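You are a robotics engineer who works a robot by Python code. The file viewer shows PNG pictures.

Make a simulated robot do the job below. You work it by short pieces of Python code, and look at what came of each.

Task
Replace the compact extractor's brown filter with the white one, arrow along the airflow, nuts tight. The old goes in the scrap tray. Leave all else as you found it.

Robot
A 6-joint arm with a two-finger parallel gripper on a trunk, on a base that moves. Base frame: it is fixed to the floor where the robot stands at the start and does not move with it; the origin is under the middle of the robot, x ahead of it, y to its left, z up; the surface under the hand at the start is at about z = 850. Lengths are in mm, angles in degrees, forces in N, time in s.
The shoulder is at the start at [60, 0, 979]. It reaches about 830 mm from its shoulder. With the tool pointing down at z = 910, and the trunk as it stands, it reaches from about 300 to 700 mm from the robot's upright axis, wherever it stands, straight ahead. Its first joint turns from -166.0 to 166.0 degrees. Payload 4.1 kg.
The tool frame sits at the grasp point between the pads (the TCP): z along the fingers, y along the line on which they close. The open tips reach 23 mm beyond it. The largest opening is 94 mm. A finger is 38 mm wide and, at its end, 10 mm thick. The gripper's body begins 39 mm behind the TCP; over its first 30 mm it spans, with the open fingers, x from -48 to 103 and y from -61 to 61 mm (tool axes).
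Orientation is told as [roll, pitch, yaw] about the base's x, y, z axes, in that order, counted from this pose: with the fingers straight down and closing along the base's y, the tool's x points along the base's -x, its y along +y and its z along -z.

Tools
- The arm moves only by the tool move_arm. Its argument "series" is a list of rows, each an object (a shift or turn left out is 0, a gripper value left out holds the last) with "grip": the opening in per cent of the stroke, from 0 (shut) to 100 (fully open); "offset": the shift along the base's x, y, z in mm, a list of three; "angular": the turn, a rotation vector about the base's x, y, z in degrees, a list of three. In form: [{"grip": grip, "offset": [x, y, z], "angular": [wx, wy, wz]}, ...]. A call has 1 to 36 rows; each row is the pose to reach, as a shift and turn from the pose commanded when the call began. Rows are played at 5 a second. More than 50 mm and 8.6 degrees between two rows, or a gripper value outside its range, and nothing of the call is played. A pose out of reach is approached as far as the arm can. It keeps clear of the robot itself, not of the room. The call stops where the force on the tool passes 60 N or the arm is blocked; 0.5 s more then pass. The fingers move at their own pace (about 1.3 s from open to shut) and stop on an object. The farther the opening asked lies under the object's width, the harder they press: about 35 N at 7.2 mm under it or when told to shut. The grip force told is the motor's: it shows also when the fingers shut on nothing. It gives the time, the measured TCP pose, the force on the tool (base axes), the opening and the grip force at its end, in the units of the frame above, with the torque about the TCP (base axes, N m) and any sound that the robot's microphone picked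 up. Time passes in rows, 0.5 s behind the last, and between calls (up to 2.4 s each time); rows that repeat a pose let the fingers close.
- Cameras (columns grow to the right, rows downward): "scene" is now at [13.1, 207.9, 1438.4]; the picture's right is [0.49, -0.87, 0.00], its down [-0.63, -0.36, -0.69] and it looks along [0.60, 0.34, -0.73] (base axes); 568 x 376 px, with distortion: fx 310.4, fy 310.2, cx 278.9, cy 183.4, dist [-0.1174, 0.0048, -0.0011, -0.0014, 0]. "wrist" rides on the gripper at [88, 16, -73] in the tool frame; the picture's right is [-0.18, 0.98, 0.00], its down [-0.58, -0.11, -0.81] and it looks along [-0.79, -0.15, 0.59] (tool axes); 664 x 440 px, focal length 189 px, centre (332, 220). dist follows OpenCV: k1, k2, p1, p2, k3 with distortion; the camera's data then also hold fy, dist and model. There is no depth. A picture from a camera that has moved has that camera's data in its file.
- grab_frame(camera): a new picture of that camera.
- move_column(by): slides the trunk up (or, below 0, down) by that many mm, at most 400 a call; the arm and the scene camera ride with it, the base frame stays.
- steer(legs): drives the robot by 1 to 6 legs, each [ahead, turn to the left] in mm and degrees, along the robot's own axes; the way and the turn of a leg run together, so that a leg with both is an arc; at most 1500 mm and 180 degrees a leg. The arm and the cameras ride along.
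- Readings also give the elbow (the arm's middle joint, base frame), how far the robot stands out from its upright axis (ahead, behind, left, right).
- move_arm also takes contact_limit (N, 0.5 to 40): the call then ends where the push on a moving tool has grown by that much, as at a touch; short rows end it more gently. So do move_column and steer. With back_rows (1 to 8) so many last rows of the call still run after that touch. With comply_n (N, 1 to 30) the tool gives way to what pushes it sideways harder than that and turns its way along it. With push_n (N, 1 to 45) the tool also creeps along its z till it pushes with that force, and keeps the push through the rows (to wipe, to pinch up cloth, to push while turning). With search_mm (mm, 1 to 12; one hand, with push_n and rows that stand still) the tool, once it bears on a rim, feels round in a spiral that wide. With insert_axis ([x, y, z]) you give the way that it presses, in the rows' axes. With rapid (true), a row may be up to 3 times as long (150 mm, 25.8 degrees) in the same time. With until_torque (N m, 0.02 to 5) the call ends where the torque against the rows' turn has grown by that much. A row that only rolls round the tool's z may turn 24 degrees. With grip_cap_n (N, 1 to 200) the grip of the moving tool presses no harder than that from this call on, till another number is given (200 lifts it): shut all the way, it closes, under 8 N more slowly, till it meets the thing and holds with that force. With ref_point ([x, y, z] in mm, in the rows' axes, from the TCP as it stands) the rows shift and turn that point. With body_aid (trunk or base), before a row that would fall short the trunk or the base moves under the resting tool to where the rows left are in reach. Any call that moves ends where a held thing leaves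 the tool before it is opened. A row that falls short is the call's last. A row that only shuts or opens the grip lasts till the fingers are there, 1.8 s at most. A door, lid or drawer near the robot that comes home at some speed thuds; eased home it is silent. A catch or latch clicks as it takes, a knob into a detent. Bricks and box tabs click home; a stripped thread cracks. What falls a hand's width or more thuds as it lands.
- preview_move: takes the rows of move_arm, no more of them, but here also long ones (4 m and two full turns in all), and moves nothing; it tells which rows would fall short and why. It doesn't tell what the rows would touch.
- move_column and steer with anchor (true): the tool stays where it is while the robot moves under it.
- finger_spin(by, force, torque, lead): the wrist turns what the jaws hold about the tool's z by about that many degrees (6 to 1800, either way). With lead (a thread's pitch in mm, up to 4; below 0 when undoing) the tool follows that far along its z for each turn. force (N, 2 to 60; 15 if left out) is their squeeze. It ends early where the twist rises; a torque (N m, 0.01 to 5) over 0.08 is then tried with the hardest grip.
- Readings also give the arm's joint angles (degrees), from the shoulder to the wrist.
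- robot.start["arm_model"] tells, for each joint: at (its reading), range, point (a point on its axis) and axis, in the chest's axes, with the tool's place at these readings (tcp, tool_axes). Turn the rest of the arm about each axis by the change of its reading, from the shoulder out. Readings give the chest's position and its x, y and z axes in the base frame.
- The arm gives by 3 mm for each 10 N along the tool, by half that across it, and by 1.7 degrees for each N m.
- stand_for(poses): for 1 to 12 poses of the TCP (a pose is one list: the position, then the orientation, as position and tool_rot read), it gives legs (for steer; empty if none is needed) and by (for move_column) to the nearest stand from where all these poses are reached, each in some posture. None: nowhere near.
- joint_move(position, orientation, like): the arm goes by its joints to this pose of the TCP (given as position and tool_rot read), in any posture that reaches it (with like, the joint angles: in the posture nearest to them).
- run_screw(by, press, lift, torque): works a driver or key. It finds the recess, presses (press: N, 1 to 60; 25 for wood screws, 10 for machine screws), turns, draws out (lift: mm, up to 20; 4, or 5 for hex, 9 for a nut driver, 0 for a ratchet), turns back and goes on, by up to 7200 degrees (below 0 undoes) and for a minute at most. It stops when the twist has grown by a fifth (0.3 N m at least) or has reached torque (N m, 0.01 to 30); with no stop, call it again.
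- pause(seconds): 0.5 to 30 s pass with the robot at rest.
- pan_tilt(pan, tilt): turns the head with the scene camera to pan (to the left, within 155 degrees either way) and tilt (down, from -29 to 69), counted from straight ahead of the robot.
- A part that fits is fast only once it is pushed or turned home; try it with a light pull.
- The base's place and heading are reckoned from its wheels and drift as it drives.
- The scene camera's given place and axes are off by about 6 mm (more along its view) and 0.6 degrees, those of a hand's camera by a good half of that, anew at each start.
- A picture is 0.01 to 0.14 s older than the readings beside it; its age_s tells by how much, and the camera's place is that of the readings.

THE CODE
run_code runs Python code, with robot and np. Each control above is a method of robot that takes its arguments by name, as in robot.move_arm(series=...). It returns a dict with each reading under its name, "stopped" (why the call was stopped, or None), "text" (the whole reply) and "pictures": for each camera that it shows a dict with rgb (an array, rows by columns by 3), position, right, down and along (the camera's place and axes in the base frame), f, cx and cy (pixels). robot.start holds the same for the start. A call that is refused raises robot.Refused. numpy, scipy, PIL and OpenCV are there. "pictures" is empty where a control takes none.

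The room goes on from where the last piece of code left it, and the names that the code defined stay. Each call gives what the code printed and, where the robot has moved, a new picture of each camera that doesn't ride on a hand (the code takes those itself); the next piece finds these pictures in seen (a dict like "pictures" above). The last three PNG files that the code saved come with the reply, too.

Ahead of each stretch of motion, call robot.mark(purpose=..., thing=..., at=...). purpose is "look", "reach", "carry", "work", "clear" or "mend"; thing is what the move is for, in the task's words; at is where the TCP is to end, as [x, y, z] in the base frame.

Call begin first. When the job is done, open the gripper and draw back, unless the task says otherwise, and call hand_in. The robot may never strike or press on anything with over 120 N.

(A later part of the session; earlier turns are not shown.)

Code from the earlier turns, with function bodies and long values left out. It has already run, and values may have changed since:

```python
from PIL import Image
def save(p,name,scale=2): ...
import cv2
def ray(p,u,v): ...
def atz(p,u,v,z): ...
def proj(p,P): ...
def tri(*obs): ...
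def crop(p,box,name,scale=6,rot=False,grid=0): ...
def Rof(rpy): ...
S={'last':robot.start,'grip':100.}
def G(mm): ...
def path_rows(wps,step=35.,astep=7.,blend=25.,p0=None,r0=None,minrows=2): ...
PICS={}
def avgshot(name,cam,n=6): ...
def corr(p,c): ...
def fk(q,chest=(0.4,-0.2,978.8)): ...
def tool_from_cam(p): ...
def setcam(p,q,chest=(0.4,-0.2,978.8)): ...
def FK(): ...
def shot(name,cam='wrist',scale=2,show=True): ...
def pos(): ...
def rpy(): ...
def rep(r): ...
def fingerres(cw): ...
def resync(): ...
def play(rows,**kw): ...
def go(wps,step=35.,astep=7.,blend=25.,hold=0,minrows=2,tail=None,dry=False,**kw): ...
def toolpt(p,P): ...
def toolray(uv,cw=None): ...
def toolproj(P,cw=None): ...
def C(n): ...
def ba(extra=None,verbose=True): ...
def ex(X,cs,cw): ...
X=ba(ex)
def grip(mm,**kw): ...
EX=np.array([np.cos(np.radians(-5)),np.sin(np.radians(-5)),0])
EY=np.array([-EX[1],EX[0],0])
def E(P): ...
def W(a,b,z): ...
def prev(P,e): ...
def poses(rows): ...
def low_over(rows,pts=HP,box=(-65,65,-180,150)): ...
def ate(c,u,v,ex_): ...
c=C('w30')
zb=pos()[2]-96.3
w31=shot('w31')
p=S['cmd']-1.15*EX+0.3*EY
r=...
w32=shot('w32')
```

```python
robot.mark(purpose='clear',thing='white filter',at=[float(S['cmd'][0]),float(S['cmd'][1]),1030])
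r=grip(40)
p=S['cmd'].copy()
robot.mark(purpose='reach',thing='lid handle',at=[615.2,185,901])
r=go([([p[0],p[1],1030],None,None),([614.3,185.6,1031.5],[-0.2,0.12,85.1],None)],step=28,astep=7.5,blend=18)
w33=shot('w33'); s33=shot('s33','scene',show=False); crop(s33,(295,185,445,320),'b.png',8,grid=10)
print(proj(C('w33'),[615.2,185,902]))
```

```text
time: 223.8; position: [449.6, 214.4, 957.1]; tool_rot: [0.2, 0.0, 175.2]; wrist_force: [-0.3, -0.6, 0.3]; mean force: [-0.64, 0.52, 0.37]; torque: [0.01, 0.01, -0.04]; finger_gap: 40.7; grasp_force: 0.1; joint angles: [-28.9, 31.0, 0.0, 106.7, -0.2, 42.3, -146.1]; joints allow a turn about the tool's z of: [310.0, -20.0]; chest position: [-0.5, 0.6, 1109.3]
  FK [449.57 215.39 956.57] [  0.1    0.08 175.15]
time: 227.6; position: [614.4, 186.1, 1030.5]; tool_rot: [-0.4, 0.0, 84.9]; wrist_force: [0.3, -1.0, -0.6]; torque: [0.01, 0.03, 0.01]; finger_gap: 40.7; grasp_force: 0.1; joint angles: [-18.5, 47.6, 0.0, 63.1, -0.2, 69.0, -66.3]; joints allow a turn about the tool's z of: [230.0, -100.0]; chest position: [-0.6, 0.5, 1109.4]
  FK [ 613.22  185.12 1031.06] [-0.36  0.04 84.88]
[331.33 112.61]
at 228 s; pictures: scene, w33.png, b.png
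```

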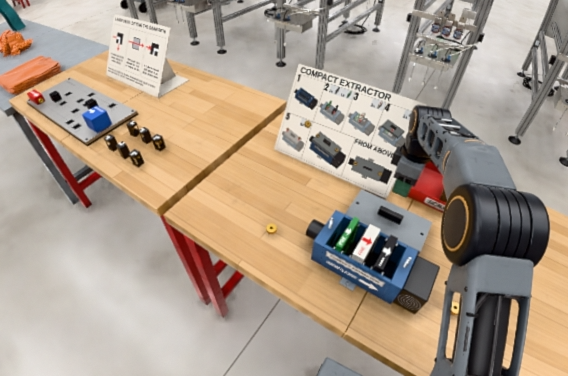

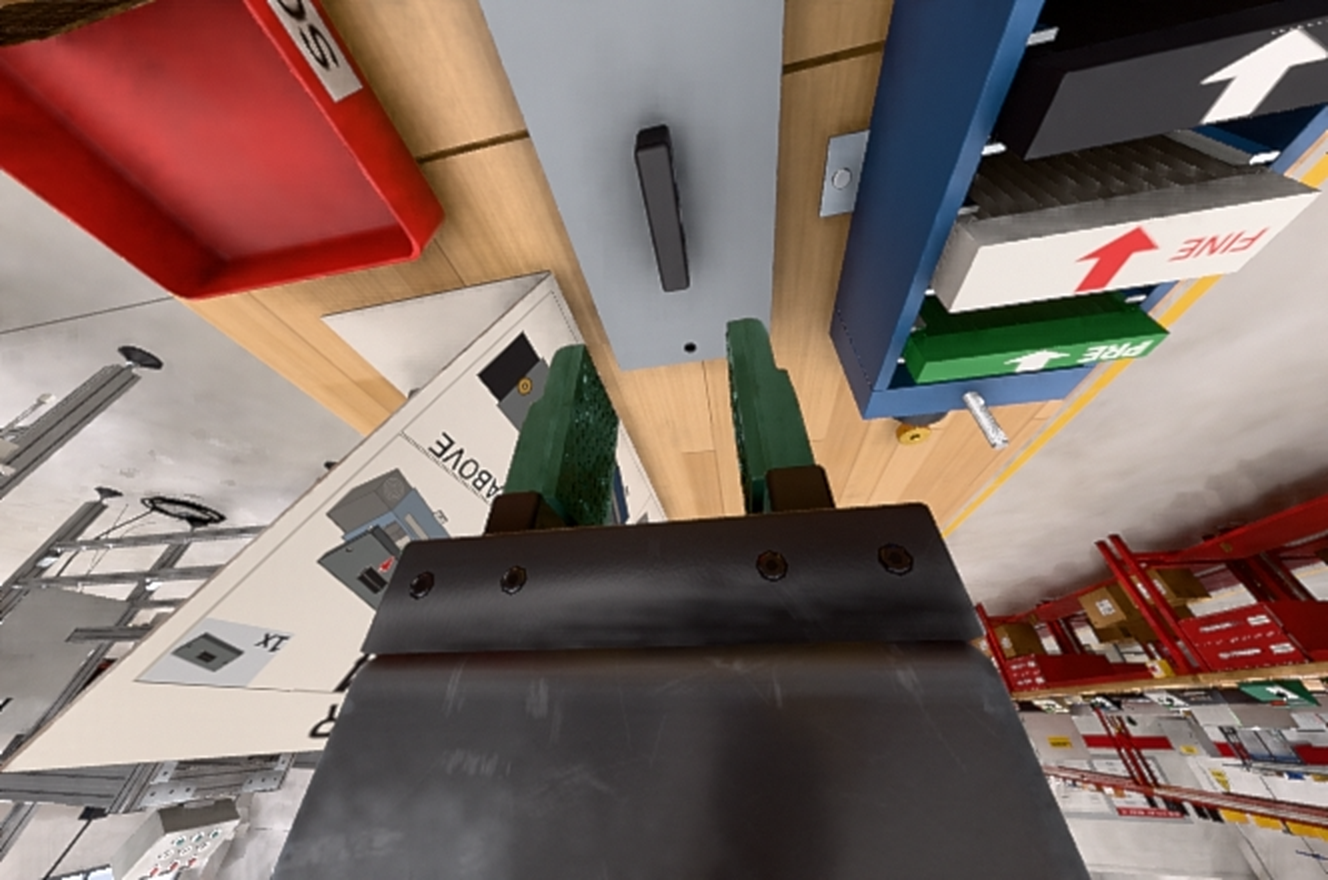

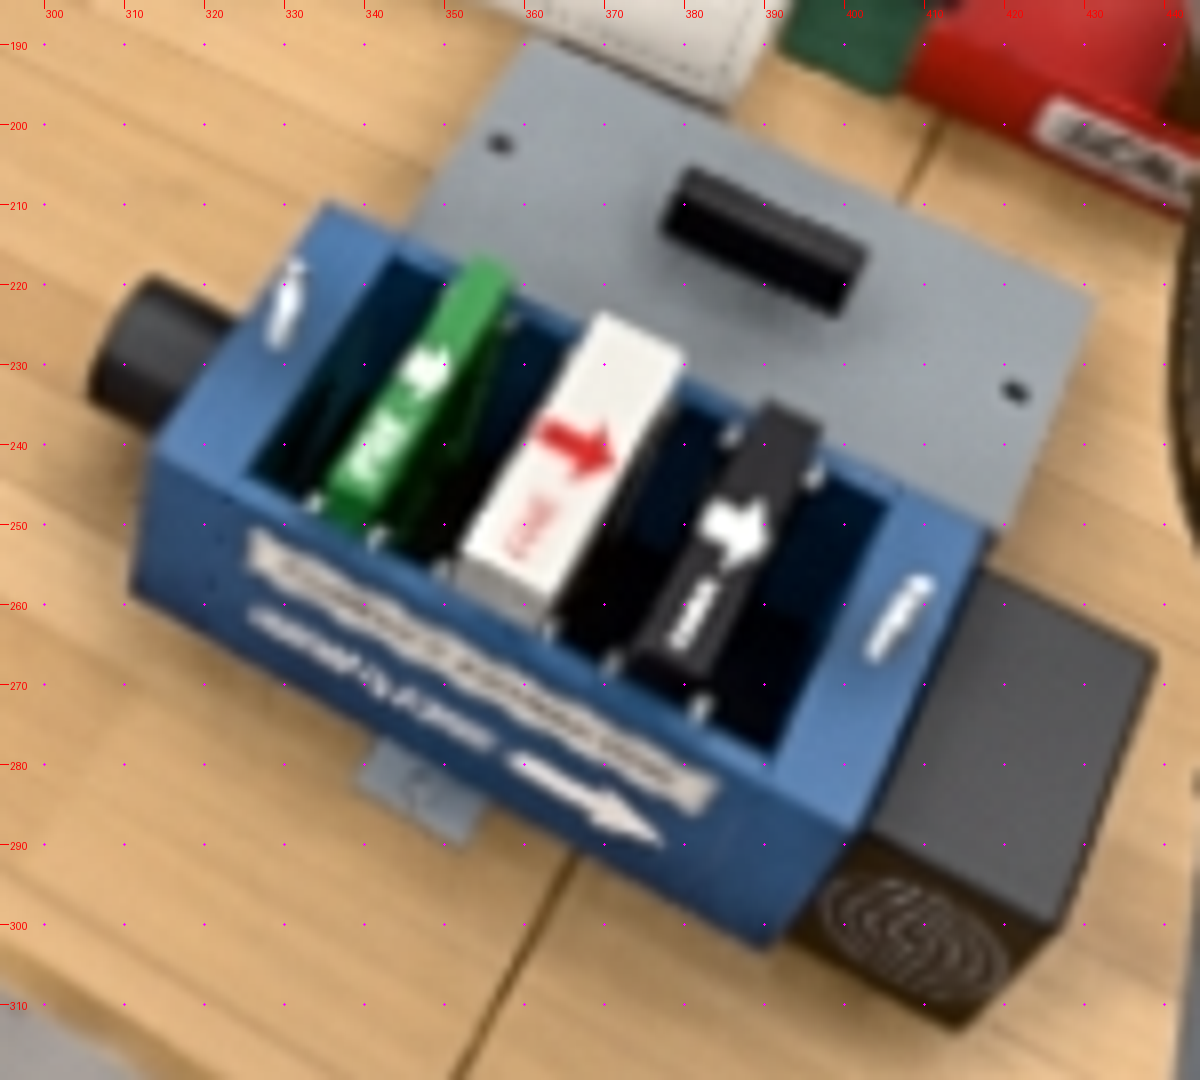

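```python
ch=np.array(S['last']['chest position'])
r=robot.move_column(by=-130); rep(r)
S['cmd']=S['cmd']+np.array(r['chest position'])-ch; print(S['cmd'])
w34=shot('w34',show=False)
def gray(p): return cv2.GaussianBlur(cv2.cvtColor(p['rgb'],cv2.COLOR_RGB2GRAY).astype(np.float32),(0,0),.7)
def shift(a,b,u,v,h=12):
    A=gray(a)[v-h:v+h,u-h:u+h]; B=gray(b); m=12
    y0,x0=max(v-h-m,0),max(u-h-m,0)
    Bs=B[y0:v+h+m,x0:u+h+m]
    R=cv2.matchTemplate(Bs,A,cv2.TM_CCOEFF_NORMED); _,sc,_,l=cv2.minMaxLoc(R)
    Wm=np.array([[1,0,l[0]],[0,1,l[1]]],np.float32)
    try: sc,Wm=cv2.findTransformECC(A,Bs,Wm,cv2.MOTION_TRANSLATION,(3,50,1e-5),None,1)
    except Exception: pass
    return np.array([Wm[0,2]+x0-(u-h),Wm[1,2]+y0-(v-h)]),round(float(sc),3)
for nm,u,v in(('handle end',322,146),('handle top',322,178),('handle far',341,243),('tab',470,162),('card',250,208),('tray',163,181)): print(nm,shift(PICS['w20'],w34,u,v))
Image.fromarray(np.hstack([PICS['w20']['rgb'][120:270,255:405],w34['rgb'][120:270,255:405]])).resize((1500,750),Image.BICUBIC).save('a.png')
```

```text
time: 229.7; position: [614.3, 185.7, 901.0]; tool_rot: [-0.5, 0.0, 85.1]; wrist_force: [0.3, 0.4, 0.8]; torque: [-0.01, 0.01, 0.01]; finger_gap: 40.7; grasp_force: 0.0; joint angles: [-18.5, 47.6, 0.0, 63.1, -0.2, 69.0, -66.5]; chest position: [0.0, -0.0, 977.6]
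  FK [613.82 184.62 899.26] [-0.36  0.04 85.08]
[614.9 185.1 899.7]
handle end (array([-1.24,  2.02], dtype=float32), 0.996)
handle top (array([-2.47,  2.19], dtype=float32), 0.988)
handle far (array([-0.7 ,  0.44], dtype=float32), 0.995)
tab (array([-1.14,  1.25], dtype=float32), 0.987)
card (array([-0.02,  0.43], dtype=float32), 0.984)
tray (array([0.79, 0.47], dtype=float32), 0.995)
at 230 s; pictures: scene, a.png
```

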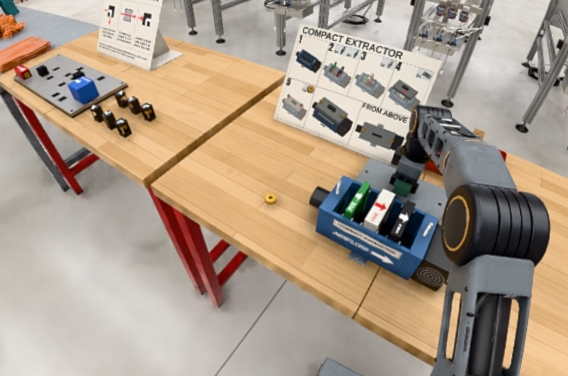

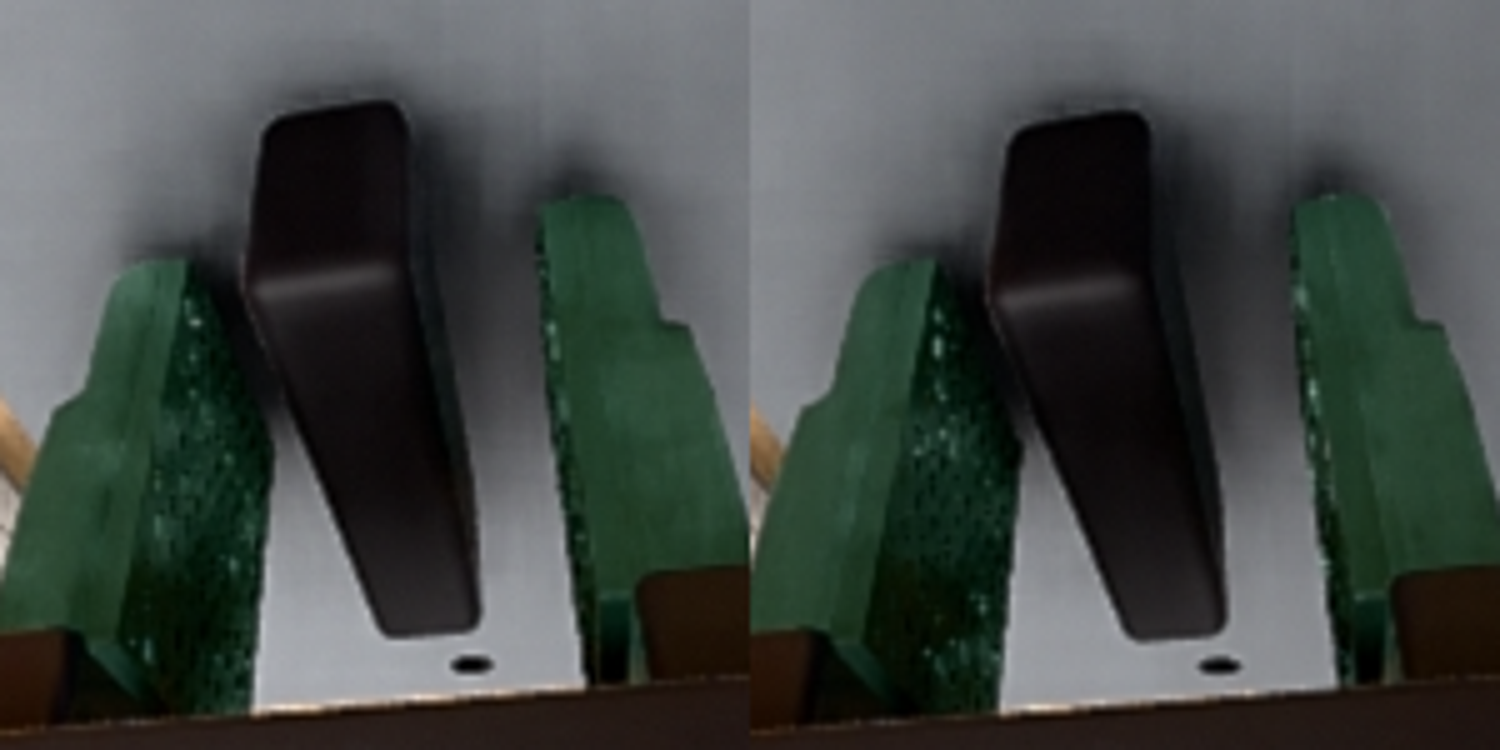

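```python
r=grip(0,grip_cap_n=200)
robot.mark(purpose='carry',thing='lid',at=[451.2,211.8,990])
p=S['cmd'].copy()
r=go([([p[0],p[1],1056],None,None),([451.2,211.8,1058],None,None),([451.2,211.8,1035],None,None)],step=26,blend=14)
w35=shot('w35'); s35=shot('s35','scene',show=False); crop(s35,(290,140,480,310),'a.png',6,grid=10)
for nm,u,v in(('handle end',322,146),('handle top',322,178),('lid edge L',135,35),('card corner',166,148),('tray',100,120),('pic',152,180),('pic2',65,270),('pic3',232,235)): print(nm,shift(PICS['w18'],w35,u,v))
for nm,u,v in(('hole L',342,169),('hole R',438,212),('corner BR',450,197),('corner BL',349,153),('fan',452,273),('tab',357,258),('pipe',312,200)): print(nm,shift(PICS['s18'],s35,u,v,6))
print(PICS['s18']['position'],s35['position'])
```

```text
time: 230.9; position: [614.4, 185.8, 900.8]; tool_rot: [-0.3, 0.1, 85.1]; wrist_force: [0.0, -0.7, 0.1]; mean force: [0.29, -0.01, -0.01]; torque: [-0.03, 0.05, 0.01]; finger_gap: 15.8; grasp_force: 34.8; joint angles: [-18.5, 47.7, 0.0, 62.9, -0.2, 69.2, -66.5]; joints allow a turn about the tool's z of: [230.0, -100.0]; chest position: [0.0, -0.0, 977.6]
  FK [613.97 184.67 899.39] [-0.27  0.08 85.08]
time: 234.4; position: [450.2, 211.0, 1034.2]; tool_rot: [-0.4, 0.1, 85.1]; wrist_force: [0.6, -0.5, -3.8]; torque: [-0.03, 0.0, -0.01]; finger_gap: 15.8; grasp_force: 35.0; joint angles: [-28.6, 13.7, 0.0, 92.9, -0.3, 73.2, -56.3]; joints allow a turn about the tool's z of: [220.0, -110.0]; chest position: [0.1, -0.0, 977.6]
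  FK [ 449.41  211.14 1033.89] [-0.33  0.12 84.99]
handle end (array([0.36, 1.58], dtype=float32), 0.997)
handle top (array([-1.29,  1.67], dtype=float32), 0.988)
lid edge L (array([5.95, 8.87], dtype=float32), 0.996)
card corner (array([-1.07,  1.08], dtype=float32), 0.972)
tray (array([-1.48,  1.19], dtype=float32), 0.994)
pic (array([-1.07,  0.98], dtype=float32), 1.0)
pic2 (array([-1.21,  1.16], dtype=float32), 0.999)
pic3 (array([-0.56,  0.63], dtype=float32), 0.999)
hole L (array([-1.06,  1.21], dtype=float32), 0.975)
hole R (array([-0.8 ,  0.51], dtype=float32), 0.935)
corner BR (array([-0.46,  0.63], dtype=float32), 0.987)
corner BL (array([-0.01,  0.09], dtype=float32), 0.98)
fan (array([ 0.14, -0.28], dtype=float32), 0.998)
tab (array([-12.08,  -6.17], dtype=float32), 0.933)
pipe (array([ 0.07, -0.08], dtype=float32), 0.999)
[  13.4  208.  1438.3] [  13.3  208.  1437.7]
at 234 s; pictures: scene, w35.png, a.png
```

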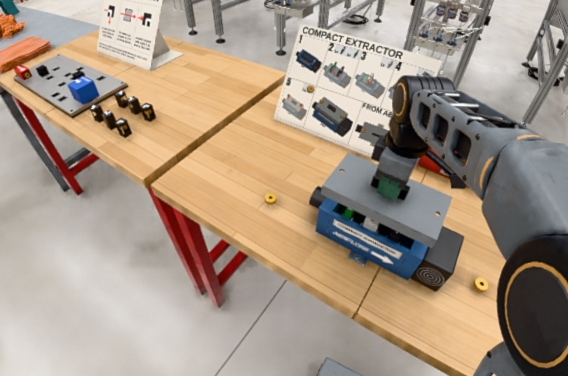

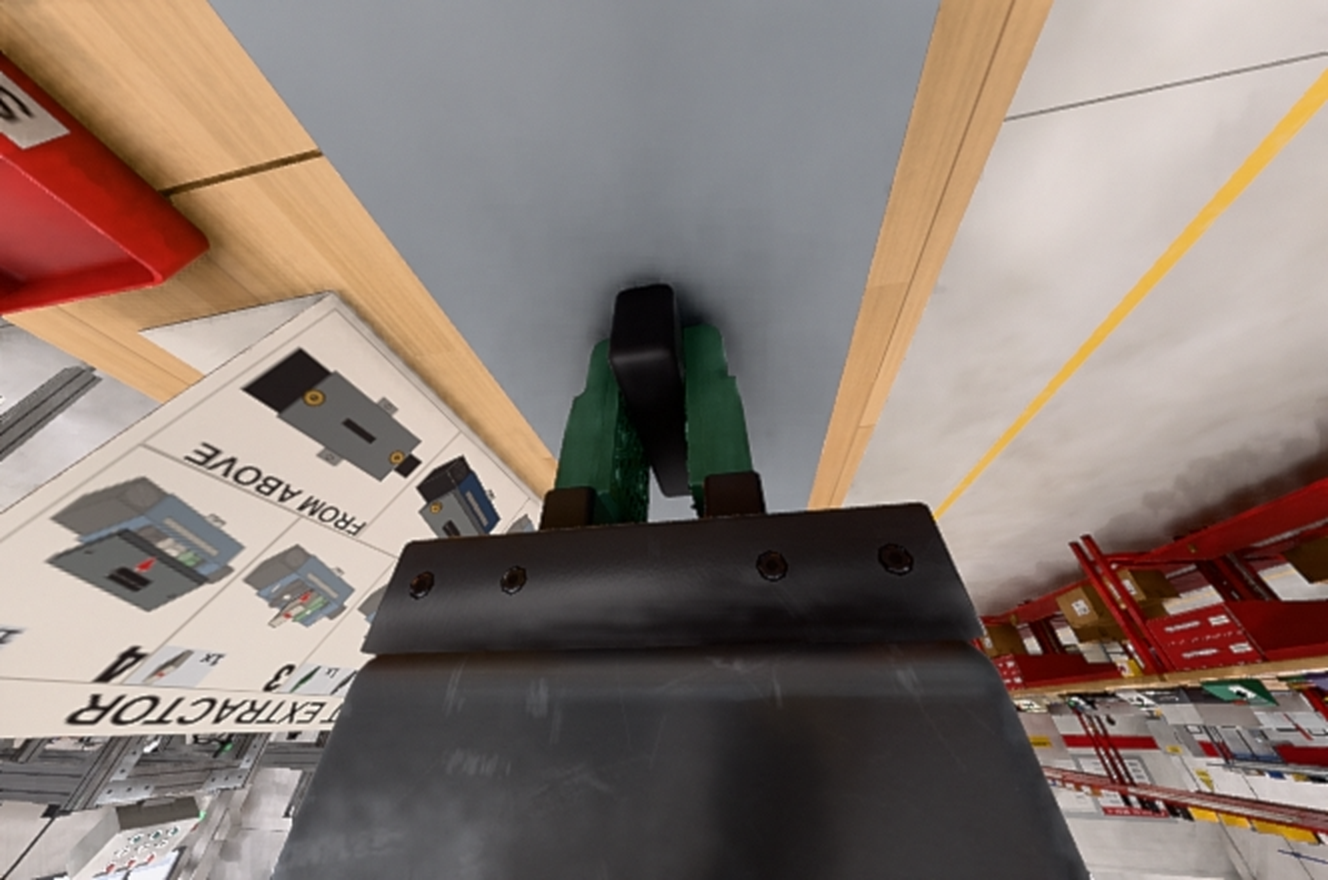

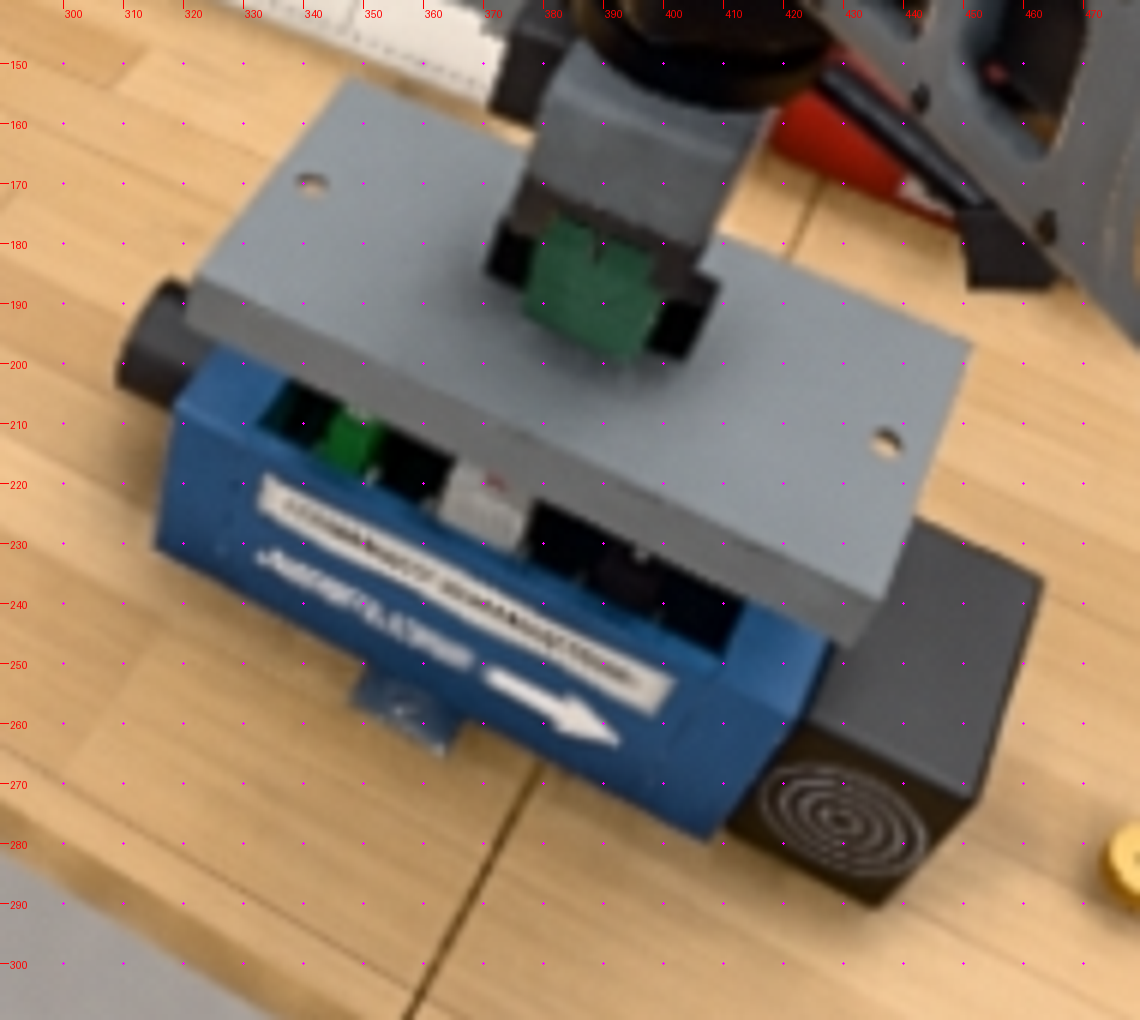

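```python
r=go([([452.3,212.4,1015],[-0.2,0.12,85.15],None),([452.3,212.4,985],None,None)],step=4,blend=3,contact_limit=7)
w36=shot('w36'); s36=shot('s36','scene',show=False); crop(s36,(290,140,480,310),'a.png',6,grid=10)
for nm,u,v in(('handle end',322,146),('card corner',149,166),('tray',72,138),('pic',125,210),('pic3',222,255)): print(nm,shift(PICS['w17'],w36,u,v))
```

```text
time: 237.9; position: [452.0, 212.3, 990.7]; tool_rot: [-0.2, 0.1, 85.0]; wrist_force: [-0.1, -0.1, -2.2]; torque: [0.05, 0.13, 0.01]; finger_gap: 15.8; grasp_force: 34.6; joint angles: [-28.5, 16.1, 0.0, 97.3, -0.2, 66.5, -56.4]; joints allow a turn about the tool's z of: [220.0, -110.0]; chest position: [0.1, -0.0, 977.5]; stopped in row 15: the force on the tool changed by as much as was asked; the commanded pose now lies on the row's line, as far along as the tool got
  FK [451.65 211.85 989.95] [-0.19  0.09 84.99]
handle end (array([0.53, 1.53], dtype=float32), 0.996)
card corner (array([ 0.85, -0.39], dtype=float32), 0.983)
tray (array([ 0.79, -0.44], dtype=float32), 0.991)
pic (array([ 0.71, -0.29], dtype=float32), 0.999)
pic3 (array([ 0.68, -0.25], dtype=float32), 0.999)
at 238 s; pictures: scene, w36.png, a.png
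```

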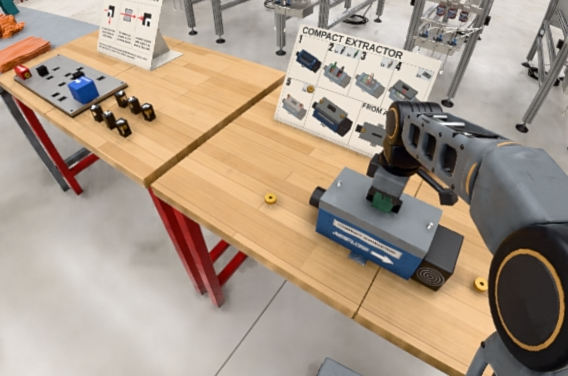

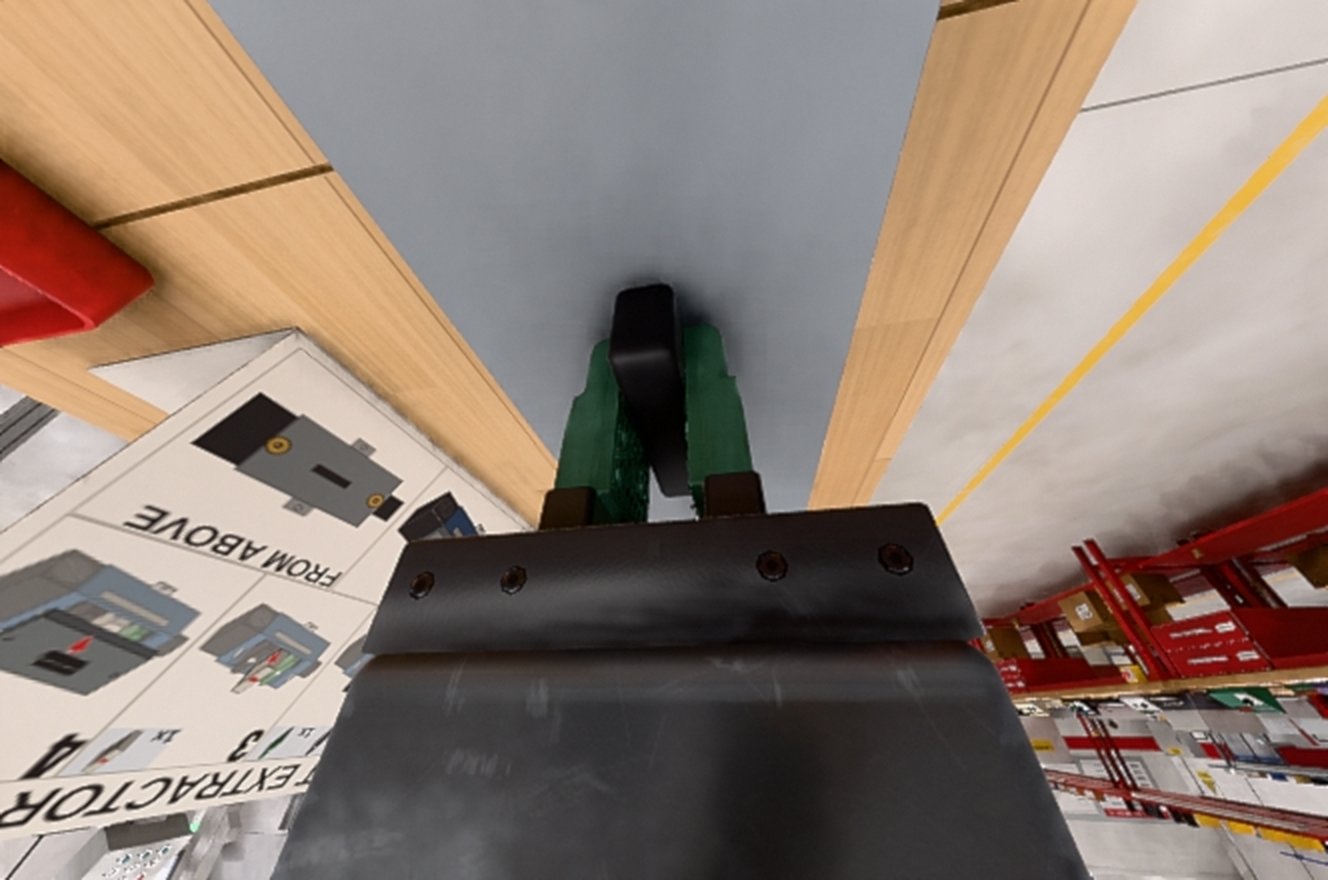

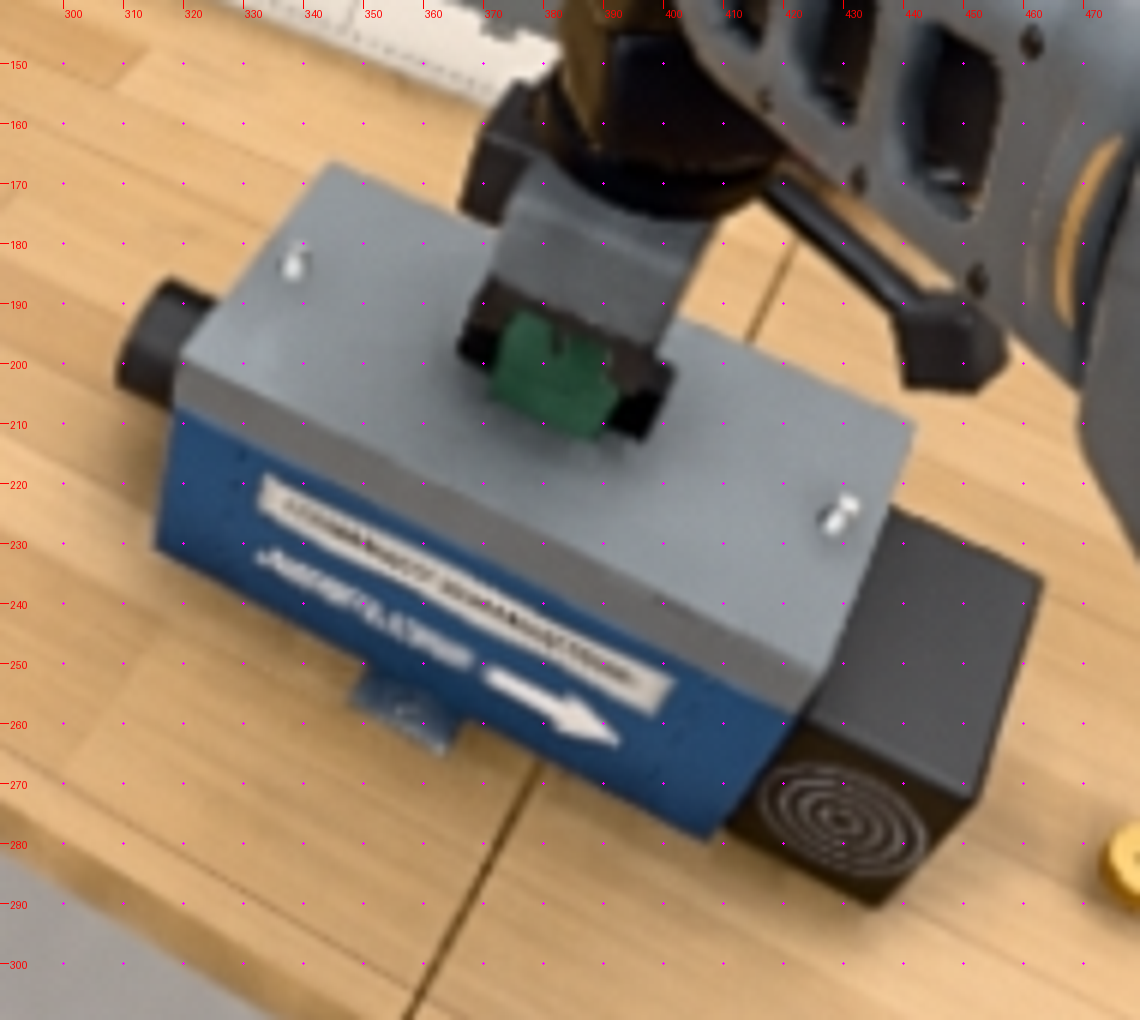

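```python
robot.mark(purpose='clear',thing='lid',at=[451.6,212,1040])
r=grip(44)
robot.mark(purpose='reach',thing='right nut',at=[440.4,-40,874.5])
p=S['cmd'].copy()
r=go([([p[0],p[1],1042],None,None),([440.4,-40,1025],[0,0,90],None),([440.4,-40,900],None,None)],step=30,blend=18)
w37=shot('w37',show=False); crop(w37,(245,120,425,250),'a.png',7,grid=10)
print(proj(C('w37'),[440.4,-40,865.5]), atz(C('w10'),332.1,205.2,865.5))
s37=shot('s37','scene',show=False); crop(s37,(290,140,480,310),'b.png',6,grid=10)
```

```text
time: 238.9; position: [452.0, 212.5, 990.7]; tool_rot: [-0.2, 0.0, 85.0]; wrist_force: [-0.3, 0.4, 0.3]; mean force: [-0.29, -0.3, -0.82]; torque: [0.0, 0.0, 0.0]; finger_gap: 43.7; grasp_force: 0.0; joint angles: [-28.5, 16.2, 0.0, 97.3, -0.2, 66.4, -56.4]; joints allow a turn about the tool's z of: [220.0, -110.0]; chest position: [0.0, -0.0, 977.6]
  FK [451.84 212.01 989.27] [-0.19  0.09 84.99]
time: 242.5; position: [439.8, -40.6, 900.1]; tool_rot: [0.0, -0.1, 90.0]; wrist_force: [-0.2, -0.2, 0.2]; torque: [0.0, 0.01, -0.03]; finger_gap: 43.7; grasp_force: 0.1; joint angles: [6.1, 13.3, 0.0, 118.4, 0.2, 48.3, -96.3]; joints allow a turn about the tool's z of: [260.0, -70.0]; chest position: [0.1, -0.1, 977.6]
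  FK [440.68 -40.4  899.11] [-0.03 -0.15 90.07]
[332.89 177.92] [440.4  -41.26 865.5 ]
at 242 s; pictures: scene, a.png, b.png
```

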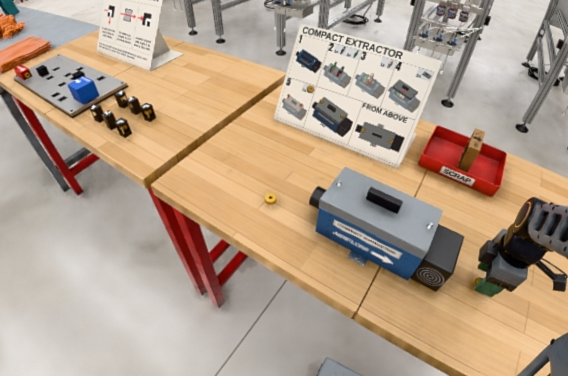

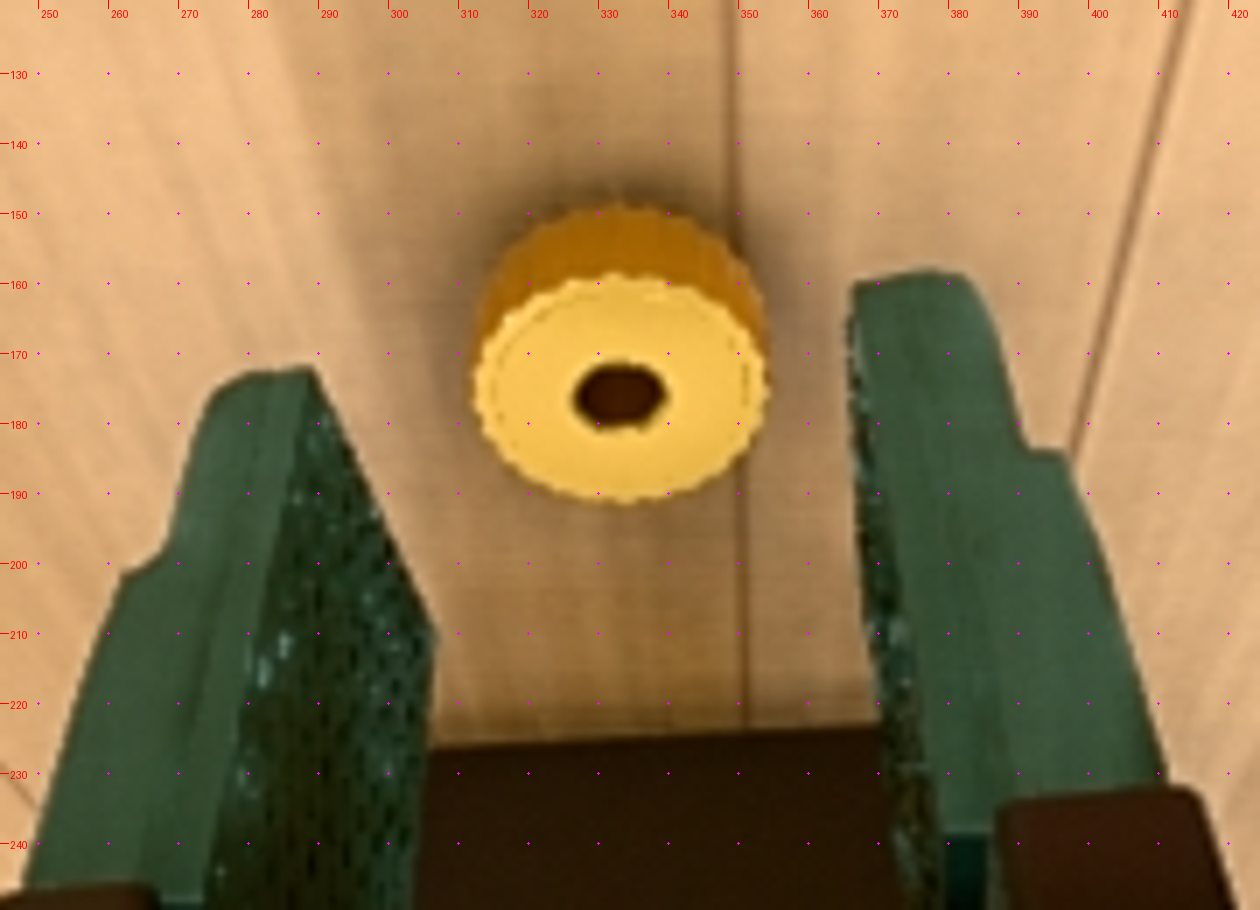

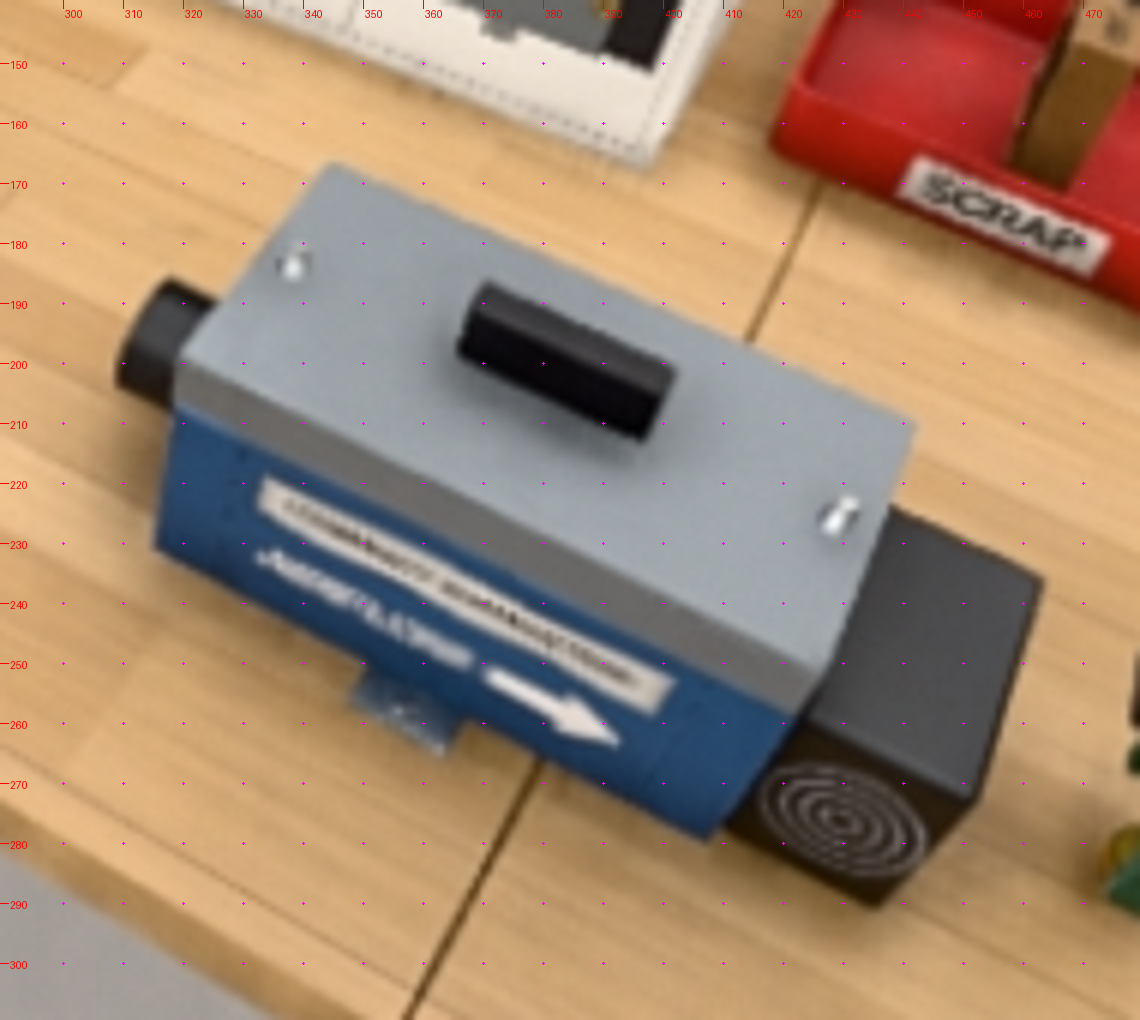

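```python
r=go([([440.2,-40.3,874.5],None,None)],step=8,contact_limit=3)
r=grip(0,grip_cap_n=20)
w38=shot('w38',show=False); print(shift(PICS['w9'],w38,332,205,10)); crop(w38,(245,140,425,270),'b.png',5,grid=10)
robot.mark(purpose='carry',thing='right nut',at=[442.6,113.8,995.5])
p=S['cmd'].copy()
r=go([([p[0],p[1],1005],[0,0,115],None),([442.6,113.8,1030],[0,0,160],None),([442.6,113.8,1009],None,None)],step=28,blend=14)
w39=shot('w39',show=False); crop(w39,(275,130,395,230),'a.png',10,grid=10)
print([proj(C('w39'),[442.6,113.8,z]) for z in(964.6,977)])
```

```text
time: 244.0; position: [440.2, -39.4, 876.7]; tool_rot: [0.0, -0.1, 90.0]; wrist_force: [0.3, 0.1, -0.2]; torque: [0.0, -0.03, 0.0]; finger_gap: 43.7; grasp_force: 0.0; joint angles: [6.1, 16.0, 0.0, 119.6, 0.3, 44.4, -96.3]; joints allow a turn about the tool's z of: [260.0, -70.0]; chest position: [0.1, -0.0, 977.6]
  FK [440.46 -40.09 875.45] [-0.03 -0.21 89.99]
time: 245.4; position: [439.9, -39.7, 876.6]; tool_rot: [0.0, -0.1, 90.0]; wrist_force: [-0.1, -0.4, 0.0]; mean force: [-0.06, -0.06, 0.03]; torque: [0.04, 0.01, 0.0]; finger_gap: 28.2; grasp_force: 20.6; joint angles: [6.0, 15.9, 0.0, 119.6, 0.2, 44.5, -96.3]; joints allow a turn about the tool's z of: [260.0, -70.0]; chest position: [0.0, -0.1, 977.6]
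  FK [440.27 -39.72 876.12] [-0.03 -0.14 90.16]
(array([ 0.05, -4.32], dtype=float32), 0.962)
time: 248.6; position: [443.4, 114.1, 1010.0]; tool_rot: [0.2, 0.1, 160.1]; wrist_force: [0.5, -0.3, -1.7]; torque: [-0.03, 0.0, -0.02]; finger_gap: 28.2; grasp_force: 20.6; joint angles: [-16.6, 7.2, 0.0, 105.6, -0.1, 67.3, -143.3]; joints allow a turn about the tool's z of: [310.0, -20.0]; chest position: [0.0, -0.0, 977.6]
  FK [ 442.78  113.72 1008.72] [  0.12  -0.02 159.94]
[array([332.3 , 168.02]), array([332.32, 179.73])]
at 249 s; pictures: scene, b.png, a.png
```

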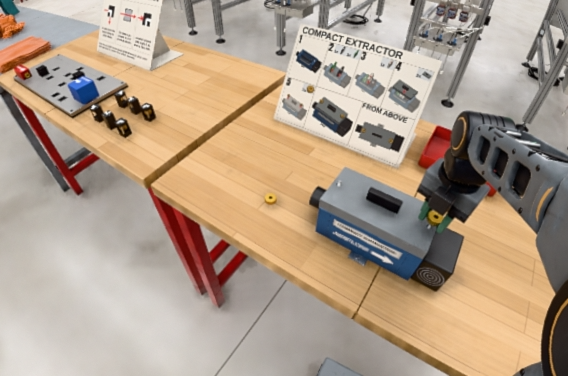

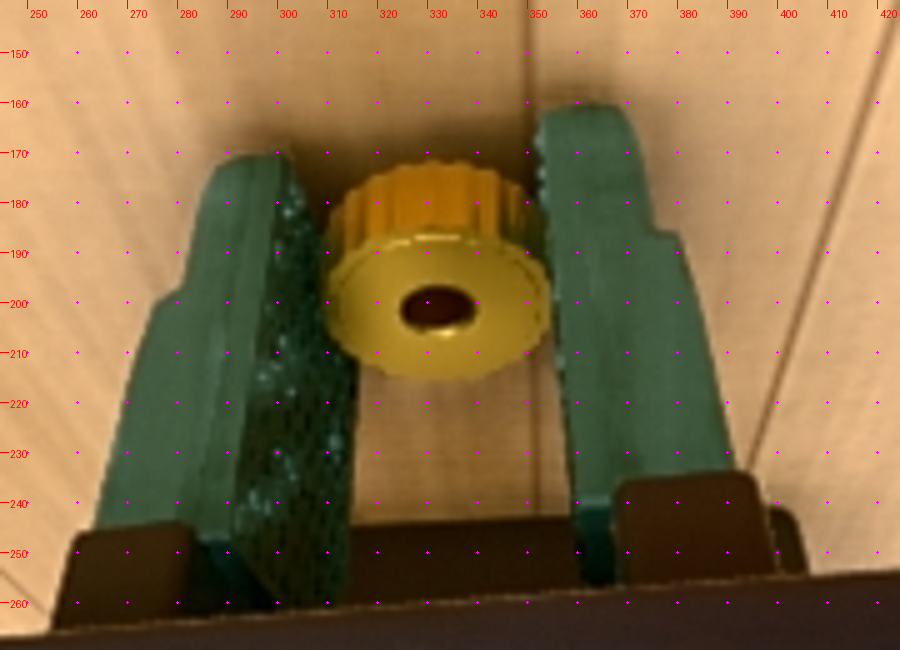

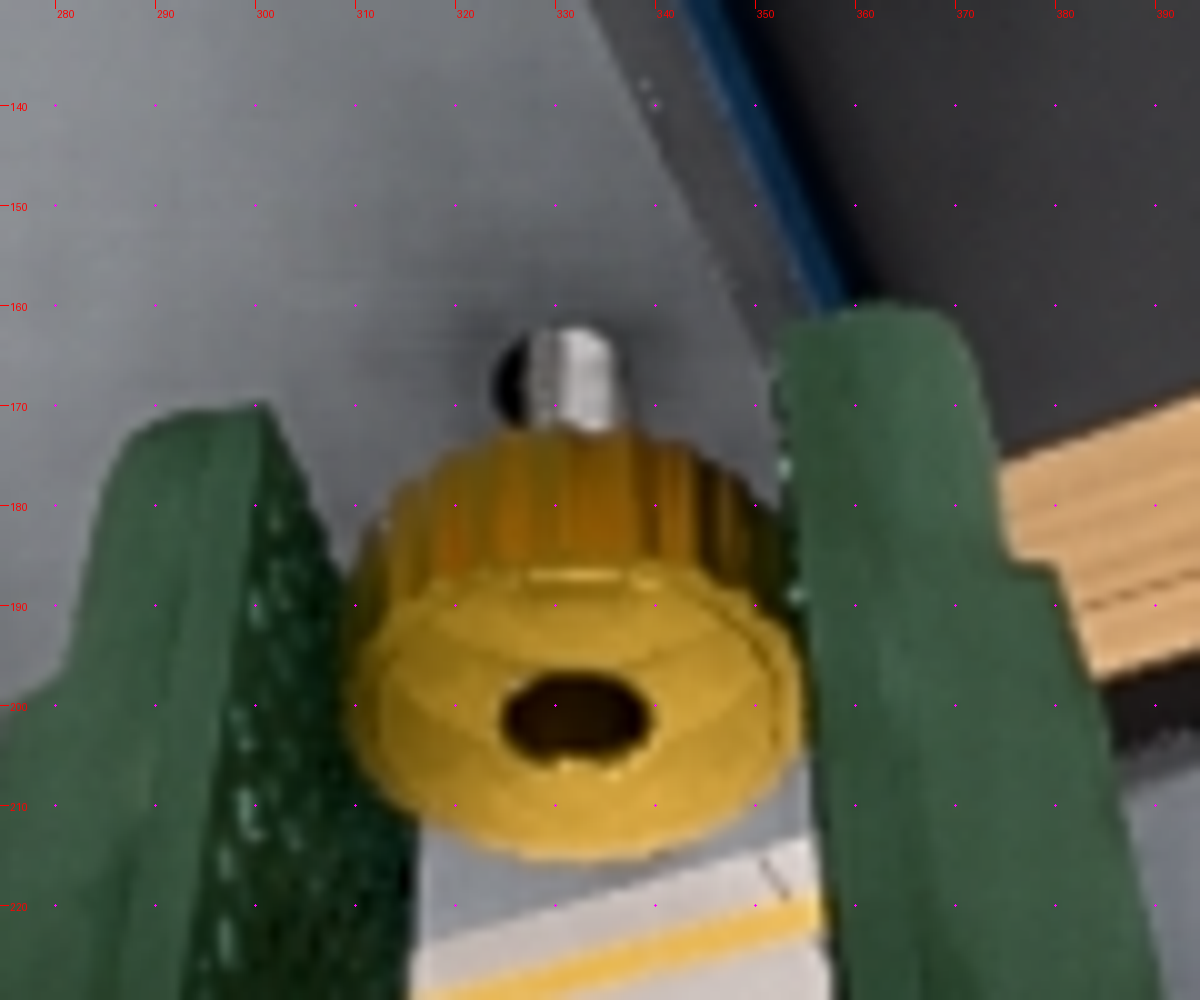

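```python
r=go([([442.6,113.8,993],None,None)],step=2,contact_limit=3)
w40=shot('w40',show=False); crop(w40,(275,130,395,230),'a.png',10,grid=10)
```

```text
time: 250.8; position: [441.4, 113.7, 998.5]; tool_rot: [0.2, 0.0, 160.0]; wrist_force: [0.3, -0.8, 0.8]; torque: [-0.01, 0.07, 0.0]; finger_gap: 28.2; grasp_force: 20.4; joint angles: [-16.7, 7.7, 0.0, 107.0, -0.1, 65.3, -143.2]; joints allow a turn about the tool's z of: [310.0, -20.0]; chest position: [0.0, -0.0, 977.6]; stopped in row 9: the force on the tool changed by as much as was asked; the commanded pose now lies on the row's line, as far along as the tool got
  FK [442.17 114.27 997.34] [  0.06   0.06 159.95]
at 251 s; pictures: scene, a.png
```

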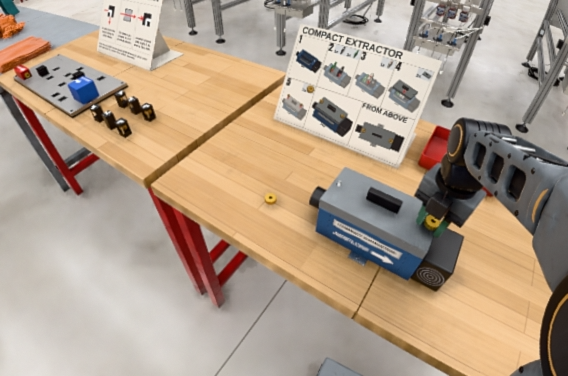

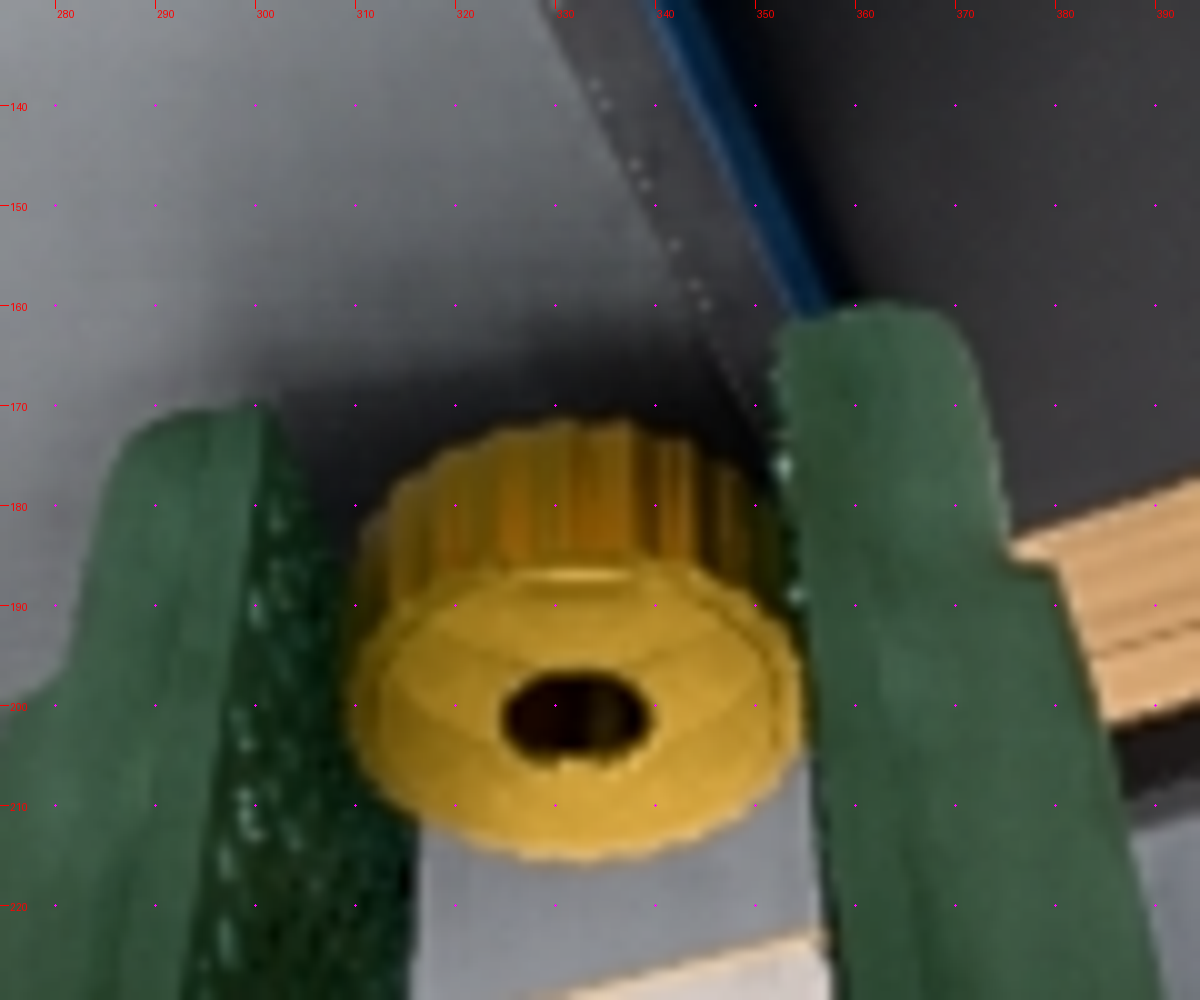

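```python
robot.mark(purpose='work',thing='right nut',at=[442.5,113.9,992])
r=robot.finger_spin(by=1800,force=20,torque=0.6,lead=1.25); rep(r); resync()
w41=shot('w41',show=False); crop(w41,(275,130,395,230),'a.png',10,grid=10)
print(proj(C('w41'),X['nutR']))
```

```text
time: 317.4; position: [441.9, 114.4, 992.3]; tool_rot: [0.3, -0.4, 6.9]; wrist_force: [-0.3, 0.5, -0.6]; mean force: [-0.41, -0.16, -0.18]; torque: [0.0, -0.02, -0.05]; finger_gap: 44.4; grasp_force: 0.1; joint angles: [-16.6, 7.8, 0.0, 108.0, 0.2, 63.7, 9.5]; chest position: [0.0, -0.0, 977.6]; fingers rolled: 1473.0; strokes: 11; stopped: the twist at the wrist rose to the torque asked for
  FK [442.07 114.37 991.07] [ 0.27 -0.47  7.02]
[331.28 203.34]
at 317 s; pictures: scene, a.png
```

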